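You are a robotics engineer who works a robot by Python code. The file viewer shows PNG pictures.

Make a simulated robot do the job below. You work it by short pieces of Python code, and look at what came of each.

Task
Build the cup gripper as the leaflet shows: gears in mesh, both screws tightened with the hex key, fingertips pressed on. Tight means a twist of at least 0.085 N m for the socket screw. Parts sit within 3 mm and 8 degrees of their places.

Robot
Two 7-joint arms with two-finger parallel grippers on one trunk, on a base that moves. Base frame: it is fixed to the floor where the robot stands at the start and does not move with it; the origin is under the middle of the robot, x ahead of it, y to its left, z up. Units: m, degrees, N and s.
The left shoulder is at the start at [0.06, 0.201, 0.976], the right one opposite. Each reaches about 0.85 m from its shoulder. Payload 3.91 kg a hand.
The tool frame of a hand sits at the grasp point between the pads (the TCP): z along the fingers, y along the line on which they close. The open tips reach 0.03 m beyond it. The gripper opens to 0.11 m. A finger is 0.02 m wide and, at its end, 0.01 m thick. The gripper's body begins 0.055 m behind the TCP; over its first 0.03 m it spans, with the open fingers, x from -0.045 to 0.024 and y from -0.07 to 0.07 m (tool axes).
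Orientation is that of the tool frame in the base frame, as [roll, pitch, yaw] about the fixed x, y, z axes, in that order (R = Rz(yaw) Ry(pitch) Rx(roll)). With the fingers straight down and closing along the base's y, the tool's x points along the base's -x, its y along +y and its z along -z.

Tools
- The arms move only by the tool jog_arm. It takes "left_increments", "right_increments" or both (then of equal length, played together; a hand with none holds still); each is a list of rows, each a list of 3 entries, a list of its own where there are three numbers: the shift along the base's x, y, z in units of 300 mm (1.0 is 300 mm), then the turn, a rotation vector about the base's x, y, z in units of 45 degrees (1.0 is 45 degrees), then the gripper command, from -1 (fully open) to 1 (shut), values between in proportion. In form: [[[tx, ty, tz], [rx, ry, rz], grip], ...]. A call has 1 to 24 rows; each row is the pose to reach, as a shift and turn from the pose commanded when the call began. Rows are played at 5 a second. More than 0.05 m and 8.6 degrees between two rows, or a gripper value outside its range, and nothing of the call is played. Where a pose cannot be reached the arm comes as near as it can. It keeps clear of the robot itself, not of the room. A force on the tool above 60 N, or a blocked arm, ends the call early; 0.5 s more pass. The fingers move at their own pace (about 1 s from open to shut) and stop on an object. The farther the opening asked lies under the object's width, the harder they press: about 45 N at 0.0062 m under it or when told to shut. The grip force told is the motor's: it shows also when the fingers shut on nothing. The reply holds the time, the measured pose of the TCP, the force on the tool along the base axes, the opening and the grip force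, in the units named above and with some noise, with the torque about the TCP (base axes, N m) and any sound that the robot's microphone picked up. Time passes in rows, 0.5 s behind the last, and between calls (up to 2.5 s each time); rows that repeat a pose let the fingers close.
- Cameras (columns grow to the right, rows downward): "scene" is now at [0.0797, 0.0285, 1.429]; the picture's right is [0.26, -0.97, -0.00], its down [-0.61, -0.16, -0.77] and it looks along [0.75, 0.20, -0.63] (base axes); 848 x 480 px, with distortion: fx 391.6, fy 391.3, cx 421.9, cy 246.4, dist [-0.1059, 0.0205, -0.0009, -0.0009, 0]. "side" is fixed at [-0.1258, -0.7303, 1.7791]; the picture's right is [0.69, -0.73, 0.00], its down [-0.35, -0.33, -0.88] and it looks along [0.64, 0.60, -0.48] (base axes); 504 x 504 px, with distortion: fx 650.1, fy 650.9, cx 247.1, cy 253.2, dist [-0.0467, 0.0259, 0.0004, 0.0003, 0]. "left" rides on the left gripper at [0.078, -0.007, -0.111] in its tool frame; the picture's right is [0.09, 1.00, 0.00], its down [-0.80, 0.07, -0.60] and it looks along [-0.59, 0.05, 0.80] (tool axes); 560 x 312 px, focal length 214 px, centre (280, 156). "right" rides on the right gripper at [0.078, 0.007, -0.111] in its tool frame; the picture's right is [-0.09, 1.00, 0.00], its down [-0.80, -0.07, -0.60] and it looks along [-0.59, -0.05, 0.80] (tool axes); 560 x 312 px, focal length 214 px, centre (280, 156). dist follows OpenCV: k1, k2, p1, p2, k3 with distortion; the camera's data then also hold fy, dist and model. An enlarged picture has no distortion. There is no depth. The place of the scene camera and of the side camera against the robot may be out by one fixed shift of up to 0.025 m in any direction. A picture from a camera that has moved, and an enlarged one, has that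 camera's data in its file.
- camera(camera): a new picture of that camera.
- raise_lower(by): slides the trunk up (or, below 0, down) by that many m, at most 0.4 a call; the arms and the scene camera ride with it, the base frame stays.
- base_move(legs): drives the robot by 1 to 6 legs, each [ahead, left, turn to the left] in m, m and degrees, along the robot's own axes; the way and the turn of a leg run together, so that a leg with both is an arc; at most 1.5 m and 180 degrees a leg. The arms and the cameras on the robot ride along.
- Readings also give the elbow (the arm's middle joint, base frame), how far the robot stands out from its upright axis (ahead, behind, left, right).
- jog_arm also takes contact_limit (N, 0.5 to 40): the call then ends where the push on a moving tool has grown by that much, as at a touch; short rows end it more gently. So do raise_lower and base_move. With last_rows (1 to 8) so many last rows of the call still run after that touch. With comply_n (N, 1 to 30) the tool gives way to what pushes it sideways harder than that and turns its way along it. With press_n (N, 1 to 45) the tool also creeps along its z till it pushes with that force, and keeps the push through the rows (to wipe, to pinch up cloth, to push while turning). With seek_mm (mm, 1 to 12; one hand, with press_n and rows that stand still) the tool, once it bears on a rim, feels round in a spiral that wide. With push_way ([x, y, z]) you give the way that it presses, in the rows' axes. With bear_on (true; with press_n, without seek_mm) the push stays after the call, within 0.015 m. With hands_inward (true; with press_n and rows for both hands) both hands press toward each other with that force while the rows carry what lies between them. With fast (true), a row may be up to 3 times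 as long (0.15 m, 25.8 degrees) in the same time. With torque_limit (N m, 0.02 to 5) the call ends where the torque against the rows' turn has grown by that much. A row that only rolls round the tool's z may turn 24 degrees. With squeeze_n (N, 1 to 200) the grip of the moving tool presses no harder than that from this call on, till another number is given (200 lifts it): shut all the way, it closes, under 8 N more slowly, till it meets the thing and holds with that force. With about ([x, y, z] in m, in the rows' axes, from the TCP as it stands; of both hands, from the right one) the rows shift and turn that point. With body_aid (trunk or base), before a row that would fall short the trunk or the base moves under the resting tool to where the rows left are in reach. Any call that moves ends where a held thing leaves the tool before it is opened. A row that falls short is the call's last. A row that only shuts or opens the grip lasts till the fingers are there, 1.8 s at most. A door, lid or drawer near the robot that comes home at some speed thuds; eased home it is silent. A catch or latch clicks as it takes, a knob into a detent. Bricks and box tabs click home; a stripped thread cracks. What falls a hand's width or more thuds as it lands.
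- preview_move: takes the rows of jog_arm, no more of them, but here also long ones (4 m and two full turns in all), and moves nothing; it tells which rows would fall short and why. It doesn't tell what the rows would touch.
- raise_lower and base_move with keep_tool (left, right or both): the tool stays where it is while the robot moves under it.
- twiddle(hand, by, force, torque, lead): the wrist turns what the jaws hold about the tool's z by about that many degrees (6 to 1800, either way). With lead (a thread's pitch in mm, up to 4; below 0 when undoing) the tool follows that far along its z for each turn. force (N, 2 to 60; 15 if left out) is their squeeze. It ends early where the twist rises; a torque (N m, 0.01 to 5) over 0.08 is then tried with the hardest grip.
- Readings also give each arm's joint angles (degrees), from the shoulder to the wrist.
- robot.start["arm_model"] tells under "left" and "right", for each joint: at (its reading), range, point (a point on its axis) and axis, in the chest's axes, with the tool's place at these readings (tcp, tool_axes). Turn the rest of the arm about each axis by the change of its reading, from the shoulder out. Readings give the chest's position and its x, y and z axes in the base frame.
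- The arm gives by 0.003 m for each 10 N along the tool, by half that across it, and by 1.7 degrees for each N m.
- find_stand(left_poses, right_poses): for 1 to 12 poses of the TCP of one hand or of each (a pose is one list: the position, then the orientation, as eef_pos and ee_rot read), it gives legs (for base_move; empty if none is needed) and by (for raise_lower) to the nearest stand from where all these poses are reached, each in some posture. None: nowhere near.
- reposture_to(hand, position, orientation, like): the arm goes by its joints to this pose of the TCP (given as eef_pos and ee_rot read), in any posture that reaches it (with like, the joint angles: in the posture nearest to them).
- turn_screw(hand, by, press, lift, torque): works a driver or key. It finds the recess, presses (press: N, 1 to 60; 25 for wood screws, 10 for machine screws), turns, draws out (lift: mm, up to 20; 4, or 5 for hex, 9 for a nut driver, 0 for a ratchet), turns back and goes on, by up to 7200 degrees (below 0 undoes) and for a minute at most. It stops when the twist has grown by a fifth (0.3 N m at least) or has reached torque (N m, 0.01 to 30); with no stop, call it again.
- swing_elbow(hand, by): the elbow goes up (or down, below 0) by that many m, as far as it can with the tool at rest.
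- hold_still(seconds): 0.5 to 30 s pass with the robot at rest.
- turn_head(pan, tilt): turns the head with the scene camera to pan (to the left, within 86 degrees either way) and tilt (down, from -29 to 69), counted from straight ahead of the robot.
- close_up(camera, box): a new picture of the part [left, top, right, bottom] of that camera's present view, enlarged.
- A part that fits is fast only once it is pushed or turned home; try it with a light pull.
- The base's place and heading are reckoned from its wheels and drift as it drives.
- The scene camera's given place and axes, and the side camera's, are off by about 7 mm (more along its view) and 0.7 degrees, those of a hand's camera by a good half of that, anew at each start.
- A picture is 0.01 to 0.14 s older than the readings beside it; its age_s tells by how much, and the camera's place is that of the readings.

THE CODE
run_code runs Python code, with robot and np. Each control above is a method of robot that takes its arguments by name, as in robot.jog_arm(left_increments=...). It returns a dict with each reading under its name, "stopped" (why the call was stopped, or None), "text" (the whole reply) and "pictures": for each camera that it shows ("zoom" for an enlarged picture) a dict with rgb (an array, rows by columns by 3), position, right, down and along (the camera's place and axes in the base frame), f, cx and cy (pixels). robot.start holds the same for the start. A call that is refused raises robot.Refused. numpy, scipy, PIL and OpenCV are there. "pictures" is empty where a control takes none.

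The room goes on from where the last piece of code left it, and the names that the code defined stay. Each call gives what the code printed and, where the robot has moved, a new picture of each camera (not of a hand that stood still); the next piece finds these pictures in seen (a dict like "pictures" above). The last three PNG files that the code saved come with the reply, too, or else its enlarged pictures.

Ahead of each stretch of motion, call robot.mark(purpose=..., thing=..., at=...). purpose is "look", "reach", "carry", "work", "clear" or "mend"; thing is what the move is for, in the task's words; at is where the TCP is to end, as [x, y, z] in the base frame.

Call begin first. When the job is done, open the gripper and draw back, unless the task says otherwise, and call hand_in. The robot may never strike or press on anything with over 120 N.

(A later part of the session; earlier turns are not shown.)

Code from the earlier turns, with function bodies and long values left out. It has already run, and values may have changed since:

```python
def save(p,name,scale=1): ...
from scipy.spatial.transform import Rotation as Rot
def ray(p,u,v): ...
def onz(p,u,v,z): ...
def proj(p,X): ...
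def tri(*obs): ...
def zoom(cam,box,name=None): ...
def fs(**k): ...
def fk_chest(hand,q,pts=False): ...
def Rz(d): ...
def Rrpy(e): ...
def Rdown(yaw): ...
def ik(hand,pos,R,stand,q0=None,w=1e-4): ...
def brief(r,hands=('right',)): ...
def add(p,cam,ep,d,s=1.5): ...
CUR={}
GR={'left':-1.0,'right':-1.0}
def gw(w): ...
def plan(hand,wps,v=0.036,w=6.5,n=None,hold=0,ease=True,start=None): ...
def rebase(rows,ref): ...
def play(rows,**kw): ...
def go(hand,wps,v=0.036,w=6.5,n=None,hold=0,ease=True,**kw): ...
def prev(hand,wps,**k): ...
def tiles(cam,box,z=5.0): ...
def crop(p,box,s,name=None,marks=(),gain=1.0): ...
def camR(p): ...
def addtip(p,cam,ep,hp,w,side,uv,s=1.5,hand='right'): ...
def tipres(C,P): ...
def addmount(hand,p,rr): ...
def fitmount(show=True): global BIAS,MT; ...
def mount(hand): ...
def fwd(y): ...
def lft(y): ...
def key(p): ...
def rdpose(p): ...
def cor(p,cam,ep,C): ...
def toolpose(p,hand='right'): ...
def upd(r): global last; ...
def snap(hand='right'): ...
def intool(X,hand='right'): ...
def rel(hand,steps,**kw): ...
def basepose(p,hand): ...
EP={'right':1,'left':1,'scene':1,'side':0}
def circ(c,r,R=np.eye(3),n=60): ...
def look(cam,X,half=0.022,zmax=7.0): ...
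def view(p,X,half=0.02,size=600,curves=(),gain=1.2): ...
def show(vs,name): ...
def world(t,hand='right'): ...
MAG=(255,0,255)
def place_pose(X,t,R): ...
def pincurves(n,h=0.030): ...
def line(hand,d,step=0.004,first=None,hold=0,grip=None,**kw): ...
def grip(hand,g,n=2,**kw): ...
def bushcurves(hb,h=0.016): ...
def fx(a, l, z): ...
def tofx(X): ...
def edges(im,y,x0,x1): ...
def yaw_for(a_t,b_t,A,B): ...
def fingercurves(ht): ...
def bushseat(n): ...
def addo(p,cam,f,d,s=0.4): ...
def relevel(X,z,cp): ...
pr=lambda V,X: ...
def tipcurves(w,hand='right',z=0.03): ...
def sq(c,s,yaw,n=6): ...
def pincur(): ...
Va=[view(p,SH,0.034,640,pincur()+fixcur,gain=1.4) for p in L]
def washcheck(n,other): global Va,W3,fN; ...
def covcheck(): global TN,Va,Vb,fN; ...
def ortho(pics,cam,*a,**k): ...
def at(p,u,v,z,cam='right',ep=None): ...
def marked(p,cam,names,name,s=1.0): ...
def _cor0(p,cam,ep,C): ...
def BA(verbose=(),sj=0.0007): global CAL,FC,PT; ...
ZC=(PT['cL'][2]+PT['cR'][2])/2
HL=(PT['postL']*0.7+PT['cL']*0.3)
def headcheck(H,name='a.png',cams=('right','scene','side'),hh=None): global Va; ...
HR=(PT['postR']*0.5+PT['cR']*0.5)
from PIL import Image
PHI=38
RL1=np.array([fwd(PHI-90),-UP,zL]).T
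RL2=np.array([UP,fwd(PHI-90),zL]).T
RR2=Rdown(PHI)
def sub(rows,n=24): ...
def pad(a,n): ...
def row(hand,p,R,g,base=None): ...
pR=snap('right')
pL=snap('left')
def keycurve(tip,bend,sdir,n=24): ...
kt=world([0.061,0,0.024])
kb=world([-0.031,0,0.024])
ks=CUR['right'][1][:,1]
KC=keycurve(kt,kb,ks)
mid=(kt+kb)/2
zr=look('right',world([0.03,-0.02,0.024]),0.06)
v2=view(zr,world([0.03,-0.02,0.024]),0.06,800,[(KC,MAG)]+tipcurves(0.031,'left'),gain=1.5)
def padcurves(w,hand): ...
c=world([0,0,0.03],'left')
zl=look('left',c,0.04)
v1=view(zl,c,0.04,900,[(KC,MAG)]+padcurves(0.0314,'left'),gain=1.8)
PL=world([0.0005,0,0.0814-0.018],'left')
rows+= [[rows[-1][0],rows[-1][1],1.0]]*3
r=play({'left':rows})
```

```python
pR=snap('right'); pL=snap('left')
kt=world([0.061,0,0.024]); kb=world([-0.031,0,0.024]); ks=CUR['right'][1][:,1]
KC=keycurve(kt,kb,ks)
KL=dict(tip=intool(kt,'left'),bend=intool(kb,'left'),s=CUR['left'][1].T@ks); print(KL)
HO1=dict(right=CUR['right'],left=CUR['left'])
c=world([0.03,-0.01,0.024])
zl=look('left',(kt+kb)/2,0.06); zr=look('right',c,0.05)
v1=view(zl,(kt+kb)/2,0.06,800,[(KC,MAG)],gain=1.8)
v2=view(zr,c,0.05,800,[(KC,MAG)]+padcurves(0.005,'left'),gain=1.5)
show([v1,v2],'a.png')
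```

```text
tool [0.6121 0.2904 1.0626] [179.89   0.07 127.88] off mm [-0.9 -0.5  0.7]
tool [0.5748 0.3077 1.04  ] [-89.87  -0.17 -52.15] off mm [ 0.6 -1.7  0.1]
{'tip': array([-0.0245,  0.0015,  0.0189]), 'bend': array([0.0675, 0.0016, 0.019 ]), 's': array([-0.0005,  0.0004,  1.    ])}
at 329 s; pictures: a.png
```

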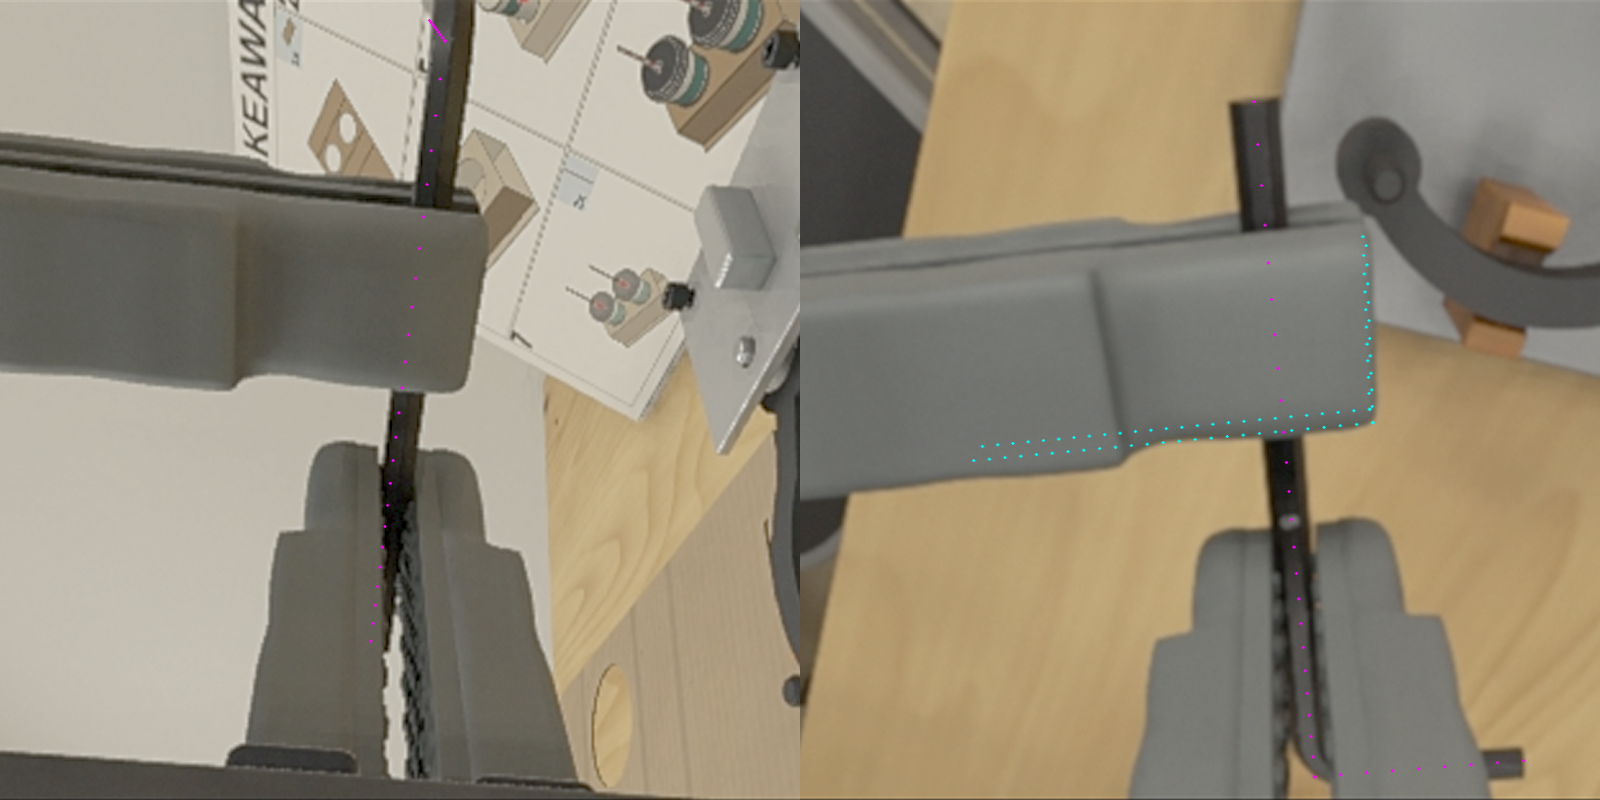

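```python
def ss(t,a,b):
    x=np.clip((t-a)/(b-a),0,1); k=0.25; vm=1/(1-k)
    return float(np.where(x<k,vm*x*x/(2*k),np.where(x>1-k,1-vm*(1-x)**2/(2*k),vm*(x-k/2))))
def slerp(Ra,Rb,s): return Rot.from_rotvec(s*Rot.from_matrix(Rb@Ra.T).as_rotvec()).as_matrix()@Ra
def mkrows(hand,f,N):
    rows=[row(hand,*f(t)) for t in range(1,N+1)]
    Z=np.vstack([np.zeros(6)]+[np.r_[r[0],r[1]] for r in rows])
    dp=np.linalg.norm(np.diff(Z[:,:3],axis=0),axis=1).max()*0.3
    Rs=Rot.from_rotvec(np.radians(45*Z[:,3:])); da=np.degrees((Rs[1:]*Rs[:-1].inv()).magnitude()).max()
    print(hand,'max step',round(dp,4),round(da,2)); return rows
pl0,Rl0=CUR['left']; pr0,Rr0=CUR['right']
KLt=np.array([-0.0245,0,0.0189]); KLb=np.array([0.0675,0,0.0189])
tipW=pl0+RL2@KLt
PR2=tipW+[0,0,0.078]
print(PR2)
def fL(t): return pl0,slerp(Rl0,RL2,ss(t,5,20)),1.0
def fR(t):
    xy=pr0[:2]+(PR2[:2]-pr0[:2])*ss(t,5,18)
    ztop=pl0[2]+0.115
    z=pr0[2]+(ztop-pr0[2])*ss(t,2.5,11)+(PR2[2]-ztop)*ss(t,18,24)
    return np.r_[xy,z],slerp(Rr0,RR2,ss(t,4,19)),gw(0.034)
rL=mkrows('left',fL,24); rR=mkrows('right',fR,24)
# clearance between key and right fingers along the way
for t in range(3,25):
    p,R,_=fL(t); K=keycurve(p+R@KLt,p+R@KLb,R[:,2],40)
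    p,R,_=fR(t); k=(K-p)@R
    dx=np.maximum(abs(k[:,0])-0.01,0); dz=np.maximum(k[:,2]-0.03,0); ay=abs(k[:,1]); dy=np.maximum(0.017-ay,0)+np.maximum(ay-0.032,0)
    print(t,round(1000*(np.sqrt(dx**2+dy**2+dz**2).min()-0.003),1),end=' | ')
print(robot.preview_move(left_increments=rL,right_increments=rR)['text'])
```

```text
[0.5897 0.3193 1.0935]
left max step 0.0 7.98
right max step 0.0149 8.01
3 14.0 | 4 13.9 | 5 18.4 | 6 28.3 | 7 38.4 | 8 47.1 | 9 53.3 | 10 54.0 | 11 48.1 | 12 39.5 | 13 31.7 | 14 25.4 | 15 20.8 | 16 17.4 | 17 16.5 | 18 18.4 | 19 17.4 | 20 14.0 | 21 14.0 | 22 14.0 | 23 14.0 | 24 14.0 | every row is in reach
at 329 s; pictures: scene, side
```

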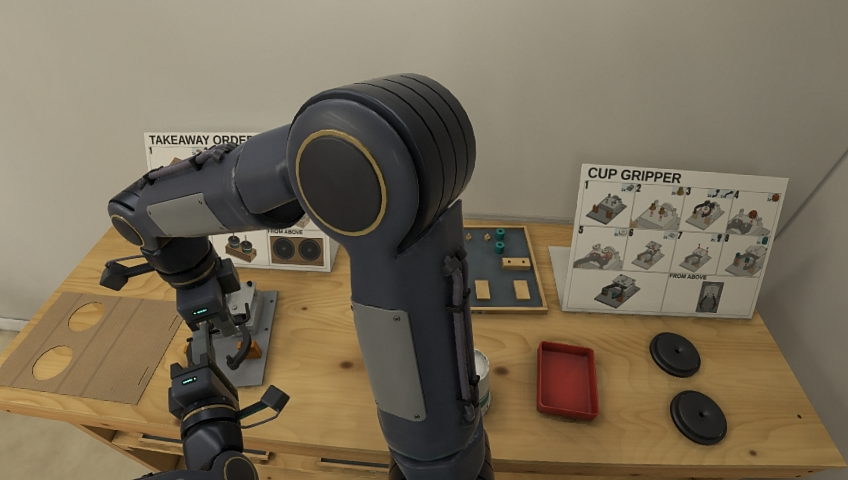

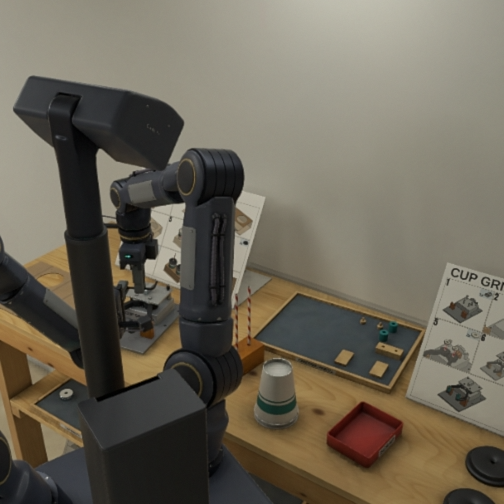

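```python
robot.mark(purpose='reach',thing='hex key',at=PR2.tolist())
r=play({'right':rR,'left':rL}); brief(r,('right','left'))
pR=snap('right'); pL=snap('left')
kt=world(KLt,'left'); kb=world(KLb,'left'); KC=keycurve(kt,kb,CUR['left'][1][:,2])
print('in right tool: tip',intool(kt),'bend',intool(kb))
c=world([0,0,0.02])
zl=look('left',c,0.05); zr=look('right',c,0.05); zs=look('scene',c,0.05)
show([view(zl,c,0.05,660,[(KC,MAG)]+padcurves(0.035,'right'),gain=1.8),view(zr,c,0.05,660,[(KC,MAG)]+padcurves(0.035,'right'),gain=1.5),view(zs,c,0.05,660,[(KC,MAG)],gain=1.5)],'a.png')
```

```text
>> left joints allow a turn about the tool's z of: [300.0, -110.0] | right joints allow a turn about the tool's z of: [130.0, -230.0]
t=334.6 stopped=None
 right pos [0.5909 0.32   1.0937] rot [-179.9, 0.0, -142.1] F [1.0, -0.2, 0.0] M [-0.02, -0.04, 0.03] w 0.0336 gf 0.0
   q [-19.5, 18.4, -13.2, 91.5, -16.6, 73.7, 49.7]
 left pos [0.5754 0.31   1.0413] rot [177.3, -90.0, 40.9] F [0.1, -0.3, -0.5] M [0.05, 0.02, 0.02] w 0.0034 gf 45.0
   q [-11.1, 72.8, 46.0, 113.7, 2.8, -75.6, 119.3]
tool [0.5909 0.3188 1.0942] [-179.9     0.02 -142.04] off mm [ 0.  -1.2  0.5]
tool [0.5757 0.3086 1.0417] [150.25 -89.9   67.81] off mm [ 0.3 -1.4  0.4]
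in right tool: tip [-0.0006  0.0015  0.0771] bend [-0.0007  0.0014 -0.0149]
at 335 s; pictures: scene, right, left, side, a.png
```

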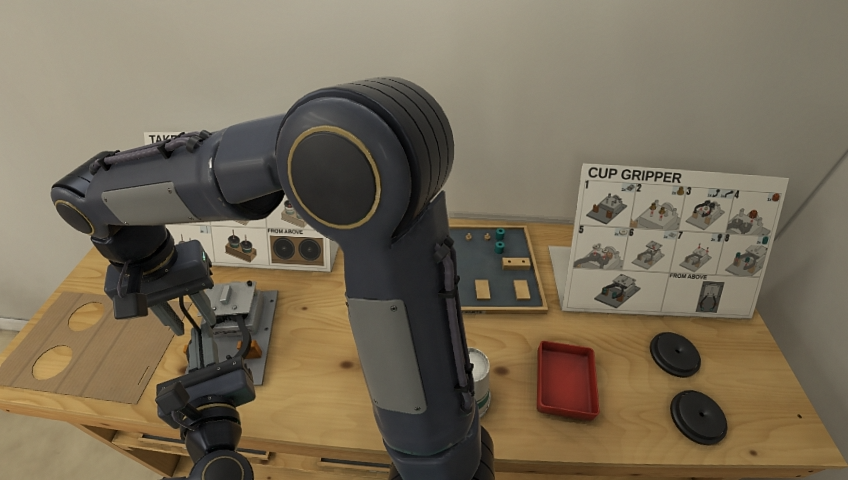

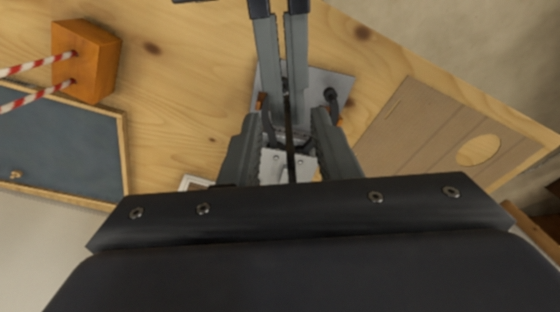

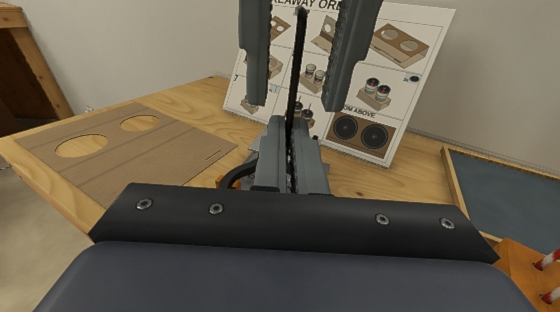

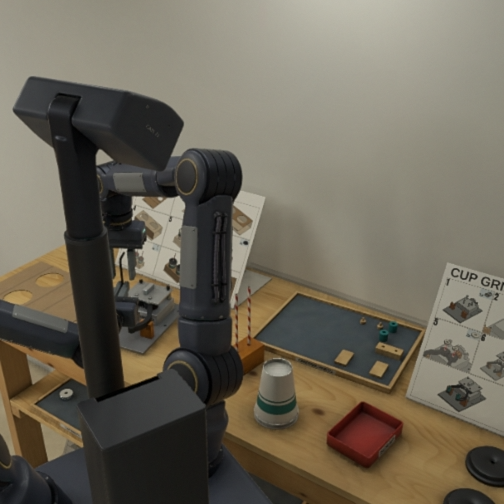

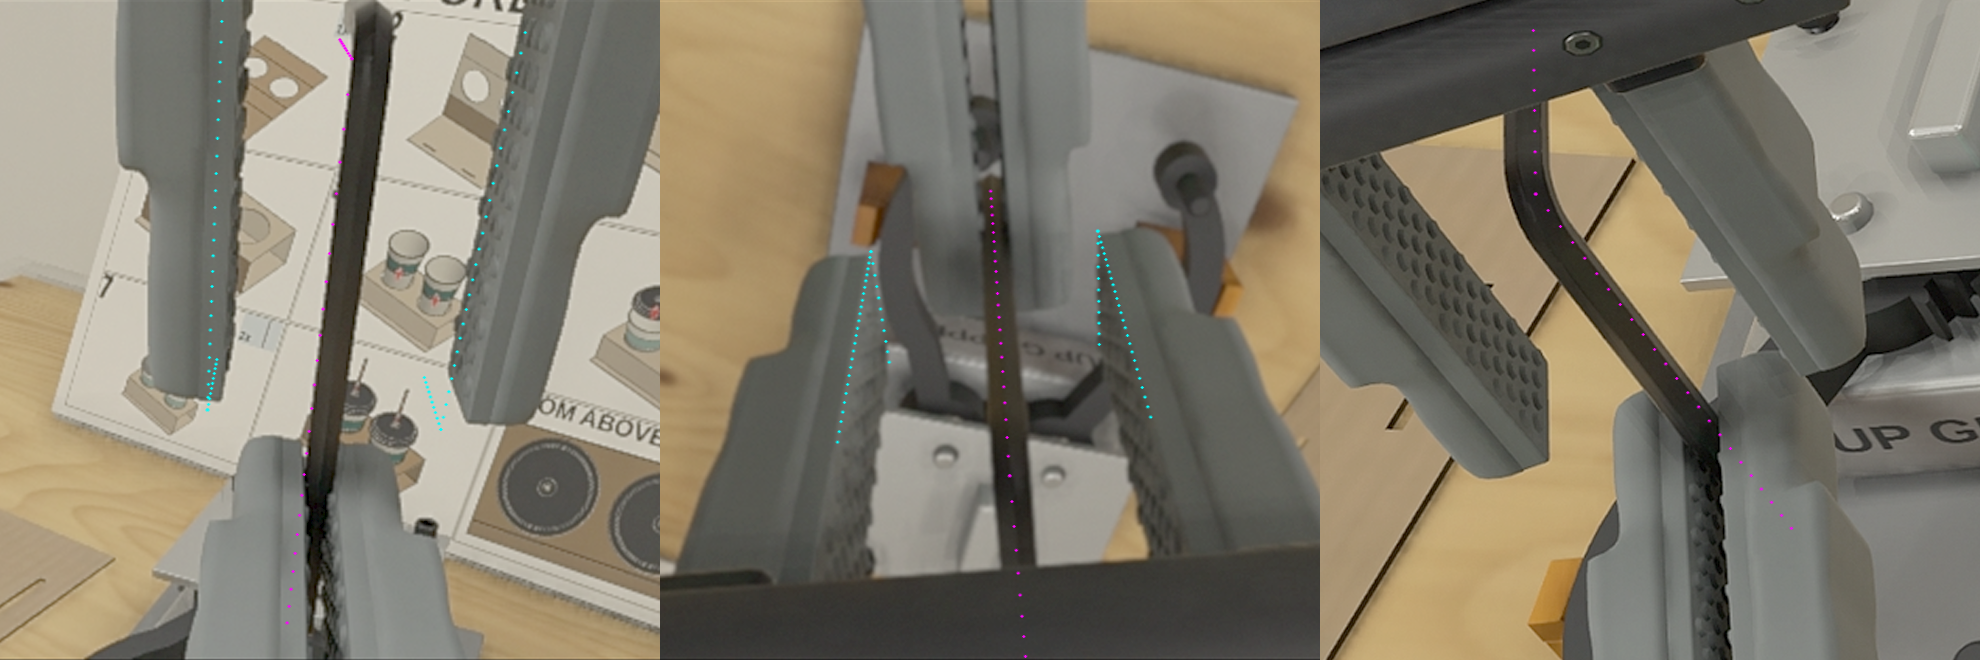

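```python
zs=look('side',c,0.06)
show([view(zs,c,0.06,900,[(KC,MAG)]+padcurves(0.035,'right'),gain=1.6)],'a.png')
```

```text
at 335 s; pictures: a.png
```

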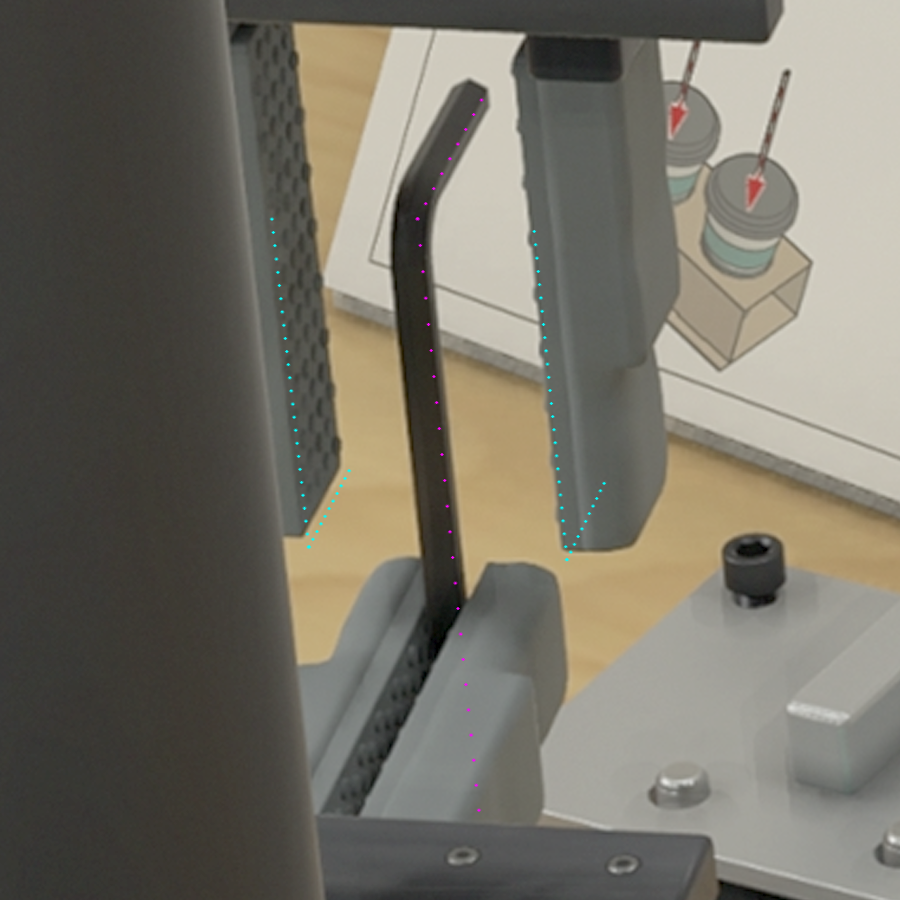

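```python
d=CUR['right'][1]@np.array([-0.0005,0.0016,0])
r=rel('right',[(d,None,gw(0.02)),(d,None,1),(d,None,1),(d,None,1)],squeeze_n=200); brief(r,('left',))
pR=snap('right'); pL=snap('left')
kt=world(KLt,'left'); kb=world(KLb,'left')
print('in right tool: tip',intool(kt),'bend',intool(kb))
HO2=dict(right=CUR['right'],left=CUR['left'])
```

```text
>> right joints allow a turn about the tool's z of: [180.0, -230.0]
t=335.9 stopped=None
 right pos [0.5899 0.3209 1.0939] rot [180.0, -0.1, -142.1] F [-0.2, 0.2, 0.6] M [0.05, 0.01, 0.0] w 0.0045 gf 45.0
   q [-19.5, 18.6, -13.2, 91.3, -16.4, 73.7, 49.6]
t=335.9 stopped=None
 left pos [0.5755 0.3098 1.0413] rot [-179.2, -89.9, 37.3] F [1.0, -0.9, -0.2] M [0.02, 0.0, -0.01] w 0.0034 gf 44.9
   q [-11.1, 72.8, 46.0, 113.7, 2.8, -75.6, 119.3]
tool [0.5896 0.3206 1.0941] [ 179.99   -0.1  -142.02] off mm [-0.3 -0.3  0.2]
tool [0.5758 0.3084 1.0417] [152.36 -89.9   65.66] off mm [ 0.3 -1.4  0.4]
in right tool: tip [-0.0007 -0.0011  0.077 ] bend [-0.0007 -0.001  -0.015 ]
at 336 s; pictures: scene, right, left, side
```

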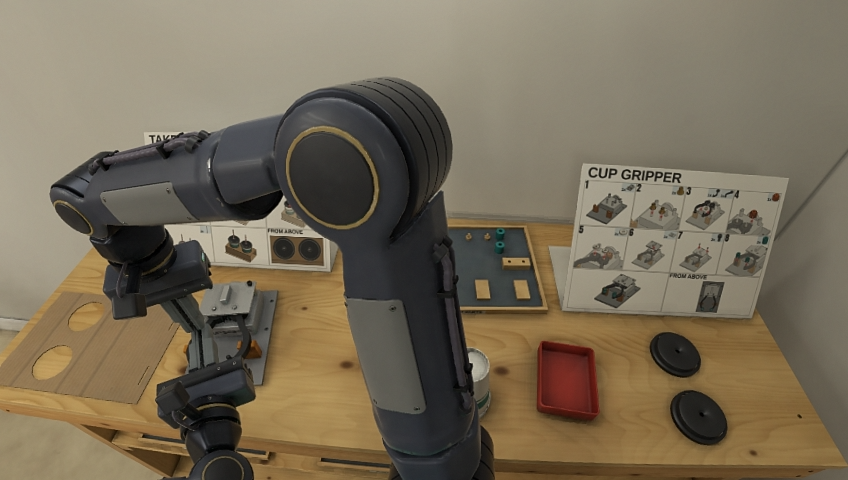

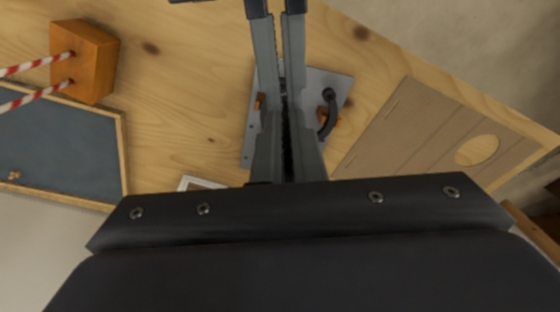

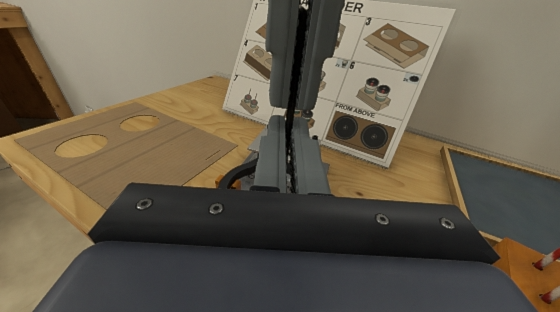

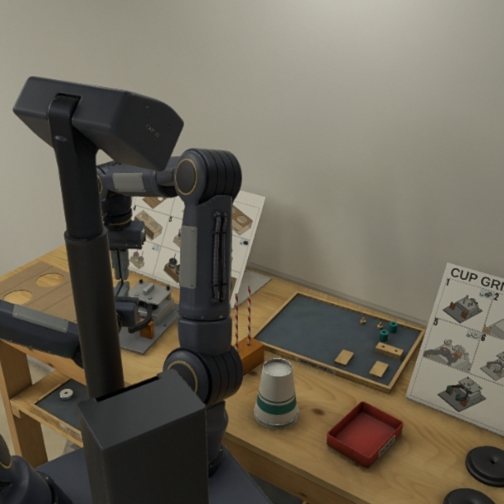

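```python
print(HL,HR,ZC)
ims=[]
for H in (HR,HL):
    rowi=[]
    for cam in ('scene','side','left'):
        z=look(cam,H+[0,0,0.008],0.012)
        im,f=ortho([z],cam,H[:2],0.9376,(0.02,0.02),20000,yaw=0,gain=3.0)
        rowi.append(np.array(im)[:400,:400,:3])
    ims.append(np.hstack(rowi))
Image.fromarray(np.vstack(ims).astype(np.uint8)).save('a.png')
```

```text
(pics, cam, c, z, size=(0.1, 0.06), ppm=10000, yaw=0, name=None, ep=1, grid=0.01, gain=1.0, marks=None, circles=None)
[0.7389 0.4563 0.9292] [0.7651 0.3808 0.9292] 0.9292373421872842
at 336 s; pictures: a.png
```

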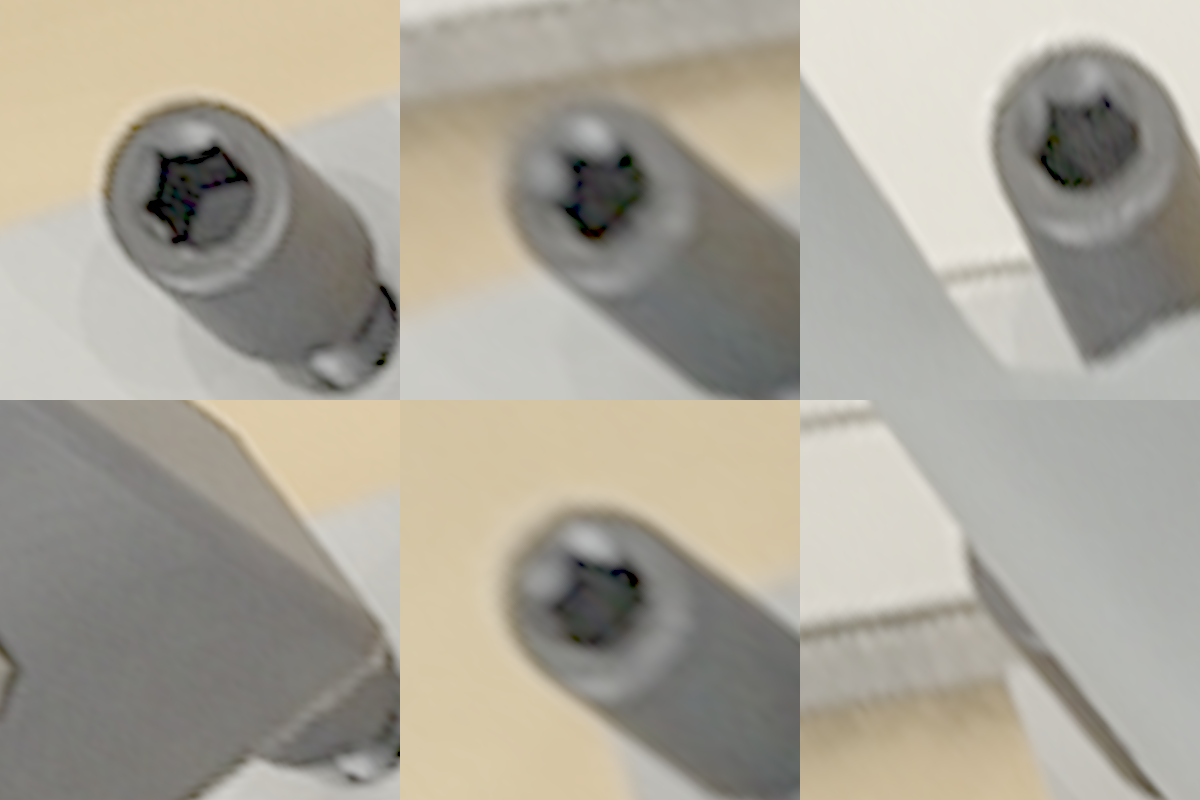

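```python
KT=np.array([-0.0007,0,0.077])
robot.mark(purpose='clear',thing='hex key',at=CUR['left'][0].tolist())
r=grip('left',gw(0.036),n=2); brief(r,('right',))
RS=Rdown(41)
PS=place_pose([HR[0],HR[1],0.9376+0.007],KT,RS); p0=CUR['right'][0]
robot.mark(purpose='carry',thing='hex key',at=PS.tolist())
w1=p0+0.04*fwd(PHI); w2=PS+[-0.02,-0.007,0.028]
r=go('right',[(w1,None,None),(w2,RS,None),(PS,RS,None)],v=0.026,hold=1)
pR=snap('right')
def keycheck(H,top,cams=('right','scene','side'),half=0.014,name='a.png'):
    global Va
    tip=world(KT); R=CUR['right'][1]
    hexa=np.array([tip+R@[0.00289*np.cos(a),0.00289*np.sin(a),0] for a in np.radians(np.arange(0,361,60))])
    hexa=np.vstack([np.linspace(hexa[i],hexa[i+1],4) for i in range(6)])
    ax=np.array([world(KT-[0,0,s]) for s in np.linspace(0,0.02,9)])
    Hc=np.array([H[0],H[1],top]); c=Hc+[0,0,0.003]
    cur=[hexa,ax,(circ(Hc,0.0049,n=24),MAG),(Hc,MAG)]
    Va=[view(look(cam,c,half+0.004),c,half,620,cur,gain=1.9) for cam in cams]; show(Va,name)
    print('tip - head',((tip-Hc)*1000).round(1))
keycheck(HR,0.9376)
```

```text
>> left joints allow a turn about the tool's z of: [300.0, -110.0]
t=336.9 stopped=None
 left pos [0.5758 0.3095 1.0415] rot [-179.5, -89.8, 37.7] F [-0.4, 0.3, -0.2] M [0.0, 0.02, 0.02] w 0.0357 gf 0.1
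   q [-11.2, 72.8, 46.0, 113.7, 3.0, -75.6, 119.2]
t=336.9 stopped=None
 right pos [0.59   0.3208 1.0938] rot [-179.9, -0.1, -142.1] F [0.3, -0.4, 0.0] M [0.01, 0.02, 0.01] w 0.0045 gf 44.9
   q [-19.5, 18.6, -13.2, 91.3, -16.5, 73.7, 49.7]
  >> right joints allow a turn about the tool's z of: [180.0, -210.0]
t=340.1 stopped=None
 right pos [0.7661 0.3809 1.023 ] rot [-179.9, 0.1, -139.0] F [0.0, -0.3, 0.5] M [0.01, -0.04, 0.0] w 0.0045 gf 44.8
   q [3.5, 37.2, -15.1, 66.2, -10.8, 72.2, 22.3]
tool [0.7651 0.3803 1.0231] [-179.99    0.03 -139.01] off mm [-1.  -0.6  0.1]
tip - head [ 0.6 -0.   8.5]
at 340 s; pictures: scene, right, left, side, a.png
```

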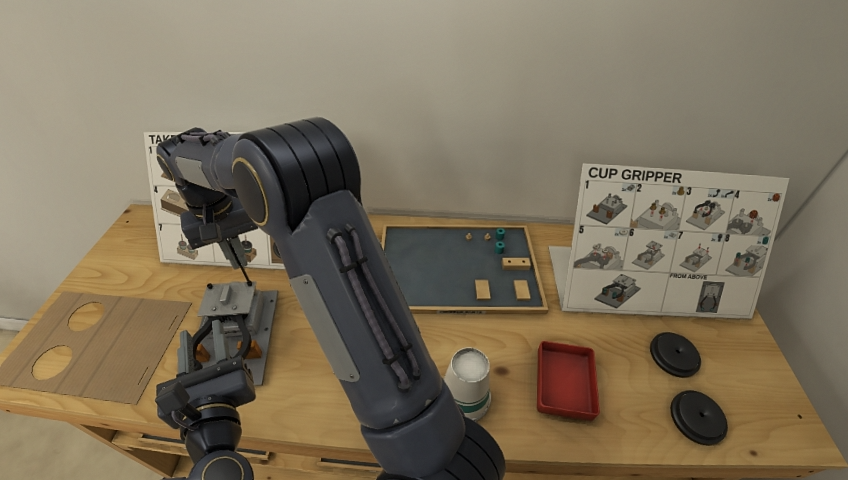

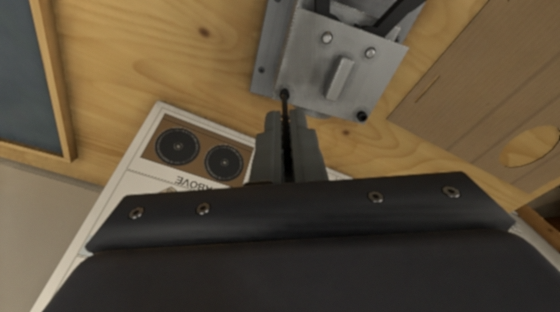

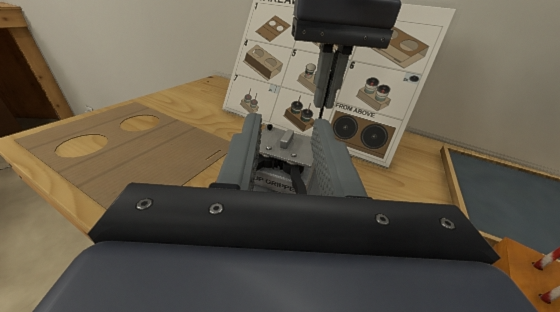

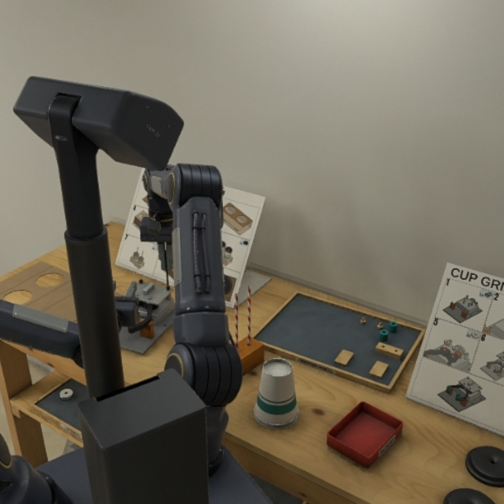

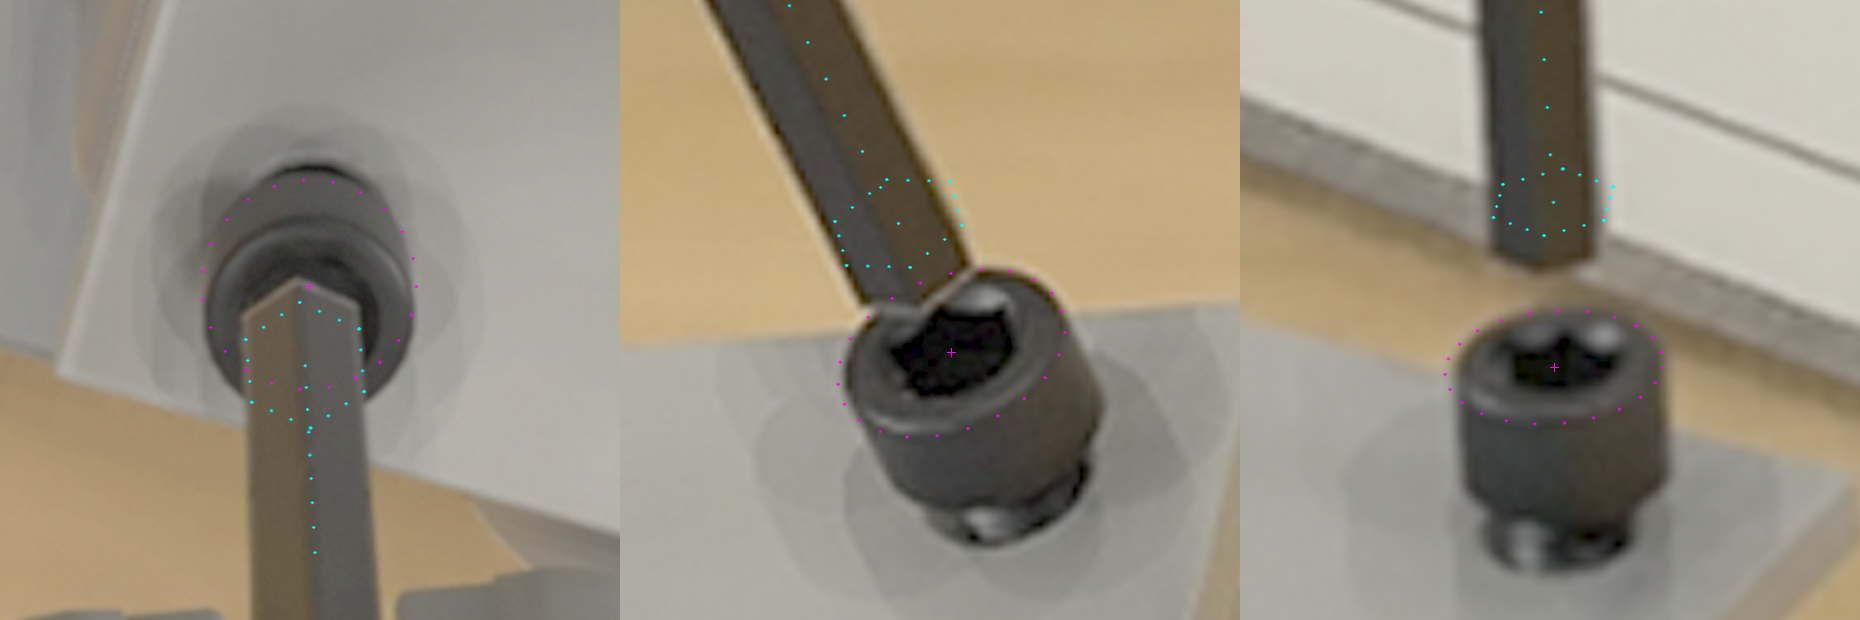

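```python
def T3(obs):
    A=np.zeros((3,3)); b=np.zeros(3); L=[]
    for v,uv in obs:
        q=cor(v,v['cam'],EP[v['cam']],CAL); o=q['position']; X=onz(q,uv,0.9) ; d=X-o; d/=np.linalg.norm(d)
        M=np.eye(3)-np.outer(d,d); A+=M; b+=M@o; L.append((M,o))
    X=np.linalg.solve(A,b); return X,[round(1000*np.linalg.norm(M@(X-o)),2) for M,o in L]
```

```text
at 340 s; pictures: none, as the robot has not moved
```

```python
Q=[cor(v,c,EP[c],CAL) for v,c in zip(Va,('right','scene','side'))]
K,e=tri((Q[0],303,279),(Q[1],298,312),(Q[2],301,272)); print(K,e)
Hc,e=tri((Q[0],310,318),(Q[1],333,350),(Q[2],321,365)); print(Hc,e)
R=CUR['right'][1]; tip=K-R[:,0]*0.00289
print('tip-head mm',(tip-Hc)*1000,'in tool axes',R.T@(tip-Hc)*1000,'tip in tool',intool(tip))
```

```text
[0.763  0.3789 0.9441] [0.0001, 0.0004, 0.0003]
[0.7665 0.3821 0.9363] [0.0002, 0.0003, 0.0002]
tip-head mm [-1.3407 -1.3168  7.8128] in tool axes [ 1.8715 -0.1154 -7.8137] tip in tool [-0.0003  0.0003  0.079 ]
at 340 s; pictures: none, as the robot has not moved
```

```python
KT=np.array([-0.0003,0.0002,0.079])
d=np.r_[(Hc-tip)[:2]*0.9,-0.002]
robot.mark(purpose='work',thing='right socket screw',at=(CUR['right'][0]+d+[0,0,-0.011]).tolist())
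r=rel('right',[(d,None,None)])
pR=snap('right'); keycheck(HR+[0.001,0.001,0],0.937)
```

```text
>> right joints allow a turn about the tool's z of: [180.0, -210.0]
t=340.7 stopped=None
 right pos [0.7665 0.3833 1.0202] rot [-179.9, 0.0, -139.0] F [0.0, -0.3, 0.5] M [-0.02, -0.03, 0.0] w 0.0045 gf 44.9
   q [3.7, 37.8, -15.1, 65.7, -10.7, 72.3, 22.2]
tool [0.766  0.3826 1.0201] [ 179.97    0.   -139.03] off mm [-0.5 -0.7 -0.1]
tip - head [-0.1  1.2  4.1]
at 341 s; pictures: scene, side, a.png
```

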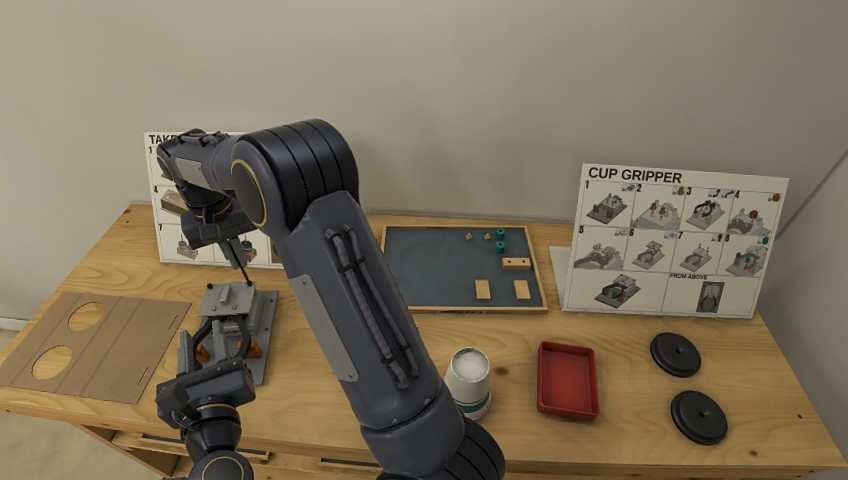

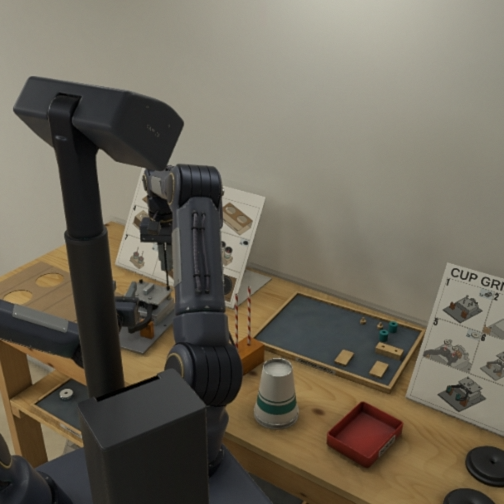

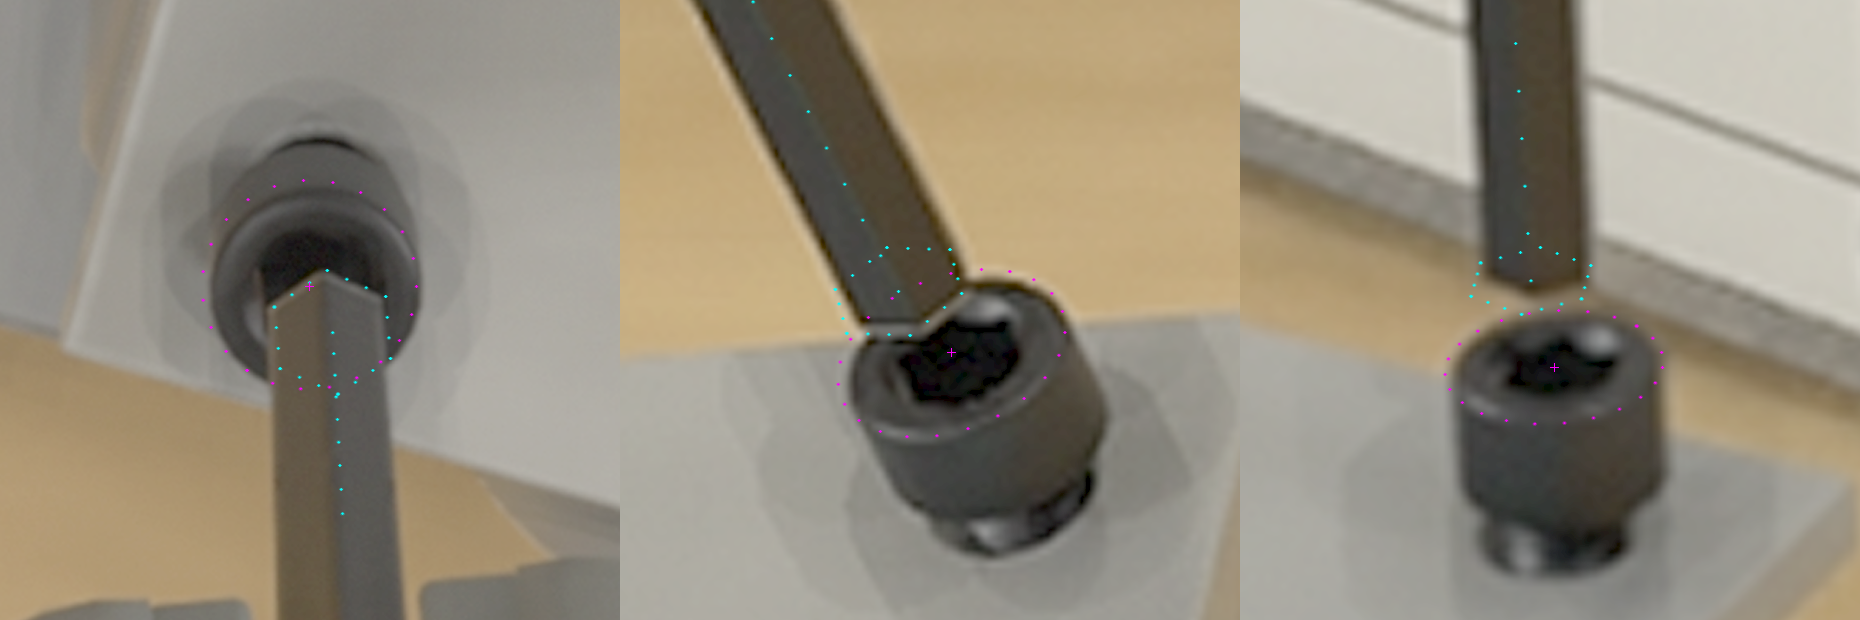

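```python
Q=[cor(v,c,EP[c],CAL) for v,c in zip(Va,('right','scene','side'))]
K,e=tri((Q[0],324,271),(Q[1],292,333),(Q[2],292,296)); 
Hc,e2=tri((Q[0],316,290),(Q[1],339,360),(Q[2],319,368))
R=CUR['right'][1]; tip=K-R[:,0]*0.00289
print('tip-head mm',(tip-Hc)*1000,e,e2,Hc)
if np.linalg.norm((tip-Hc)[:2])<0.0015:
    r=upd(robot.turn_screw(hand='right',by=1800,press=10,lift=5,torque=0.15)); print(r['text'])
```

```text
tip-head mm [-0.4404  0.4286  5.5882] [0.0002, 0.0003, 0.0004] [0.0003, 0.0003, 0.0003] [0.7664 0.3821 0.9364]
t: 400.9
left_eef_pos: [0.5753, 0.3097, 1.0417]
left_ee_rot: [-176.8, -89.9, 35.0]
left_wrist_force: [0.0, -0.2, 1.0]
left_moment: [0.0, -0.01, -0.02]
left_grip_width: 0.0357
left_gripper_force: 0.1
left_joint angles: [-11.1, 72.7, 46.1, 113.8, 3.0, -75.6, 119.2]
left_elbow: [0.1855, 0.3421, 1.1881]
right_eef_pos: [0.7646, 0.381, 1.0177]
right_ee_rot: [-179.6, 0.7, 71.9]
right_wrist_force: [-0.2, -0.2, -0.1]
right_moment: [0.03, -0.01, -0.02]
right_grip_width: 0.0045
right_gripper_force: 44.9
right_joint angles: [-12.7, 45.1, -49.6, 65.1, 15.2, 73.9, 156.2]
right_elbow: [0.5686, 0.1604, 1.3172]
trunk travel left (down, up): [-0.519, 0.071]
robot x, y, heading: [0.2696, -0.0724, 75.8]
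stands out: [0.663, 0.287, 0.287, 0.43]
chest position: [0.2693, -0.0658, 1.0746]
chest axes: [[0.2462, 0.9692, -0.0024], [-0.9692, 0.2462, 0.0009], [0.0015, 0.0021, 1.0]]
head pan, tilt: [-61.9, 45.1]
stops so far: 1
turned: 381.0
at 401 s; pictures: scene, right, side
```

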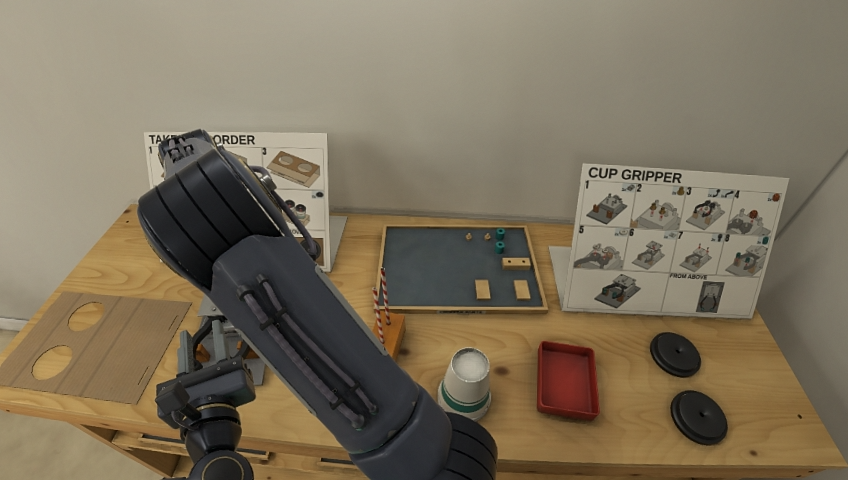

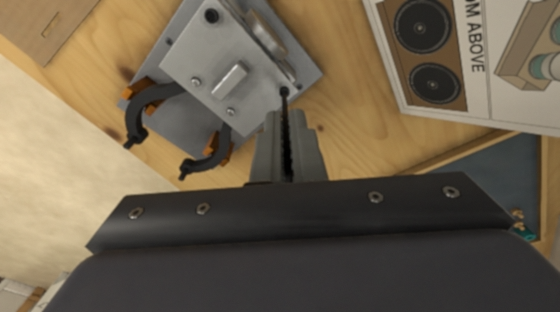

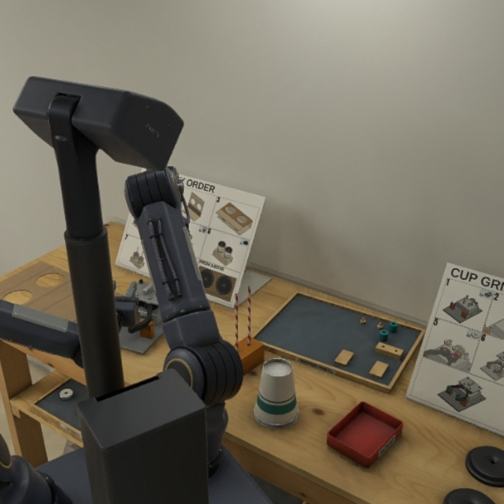

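```python
print(r['stopped'])
pR=snap('right'); HRc=np.array([0.7662,0.3818,0.9292]); keycheck(HRc,0.9355,cams=('right','left','side'))
```

```text
None
tool [0.765  0.3811 1.0188] [-179.58    0.91   71.81] off mm [0.4 0.1 1.1]
tip - head [-2.  -2.   4.3]
at 401 s; pictures: a.png
```

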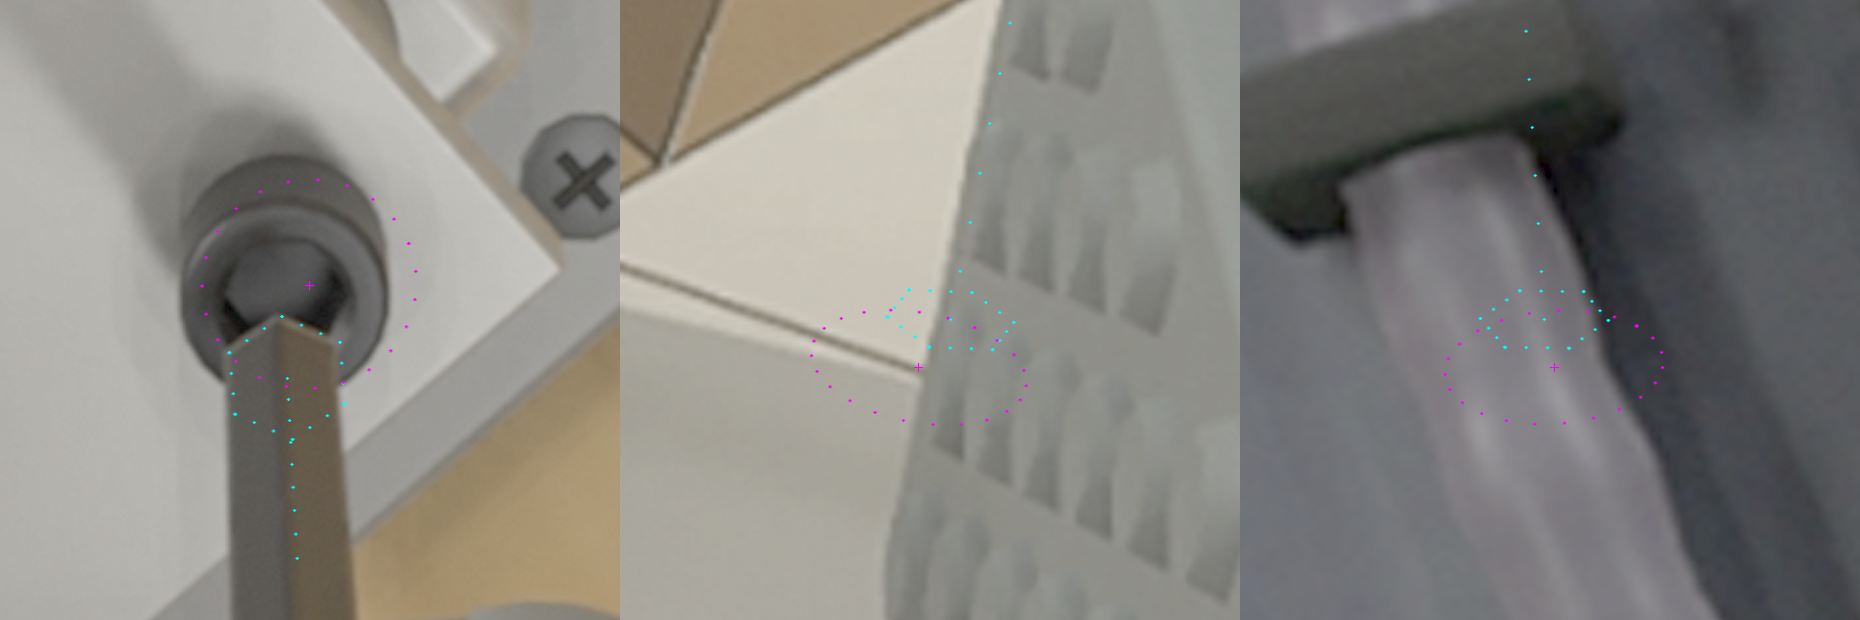

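```python
for z in (0.9353,0.9345): print(at(Va[0],285,300,z))
Hn=np.array([0.7660,0.3822,0.9353])
yaw0=-108.2
def spin(hand,Ptarget,yaw_from,yaw_to,step=20):
    p0,R0=CUR[hand]; N=int(np.ceil(abs(yaw_to-yaw_from)/step/0.75)); rows=[]
    lean=Rot.from_matrix(Rdown(yaw_from)@R0.T)
    for t in range(1,N+1):
        s=ss(t,0,N); s2=ss(t,0,N/2)
        R=Rz((yaw_to-yaw_from)*s)@Rot.from_rotvec(lean.as_rotvec()*s2).as_matrix()@R0
        rv=Rot.from_matrix(R@R0.T).as_rotvec(); a=np.linalg.norm(rv)
        if rows and a>1e-6:
            alt=rv*(a-2*np.pi)/a; pv=np.radians(45*np.array(rows[-1][1]))
            if np.linalg.norm(alt-pv)<np.linalg.norm(rv-pv): rv=alt
        rows.append([(((Ptarget-p0)*s2)/0.3).tolist(),(np.degrees(rv)/45).tolist(),float(GR[hand])])
    return rows
RS=Rdown(yaw0+180); PS=place_pose(Hn+[0,0,0.006],KT,RS)
rows=plan('right',[((CUR['right'][0]+PS)/2+[0,0,0.001],Rdown(yaw0+90),None),(PS,RS,None)],w=8,ease=False)
print(len(rows)); print(robot.preview_move(right_increments=sub(rows))['text'])
```

```text
[0.7649 0.3815 0.9353]
[0.7648 0.3812 0.9345]
23
every row is in reach
at 401 s; pictures: scene, side
```

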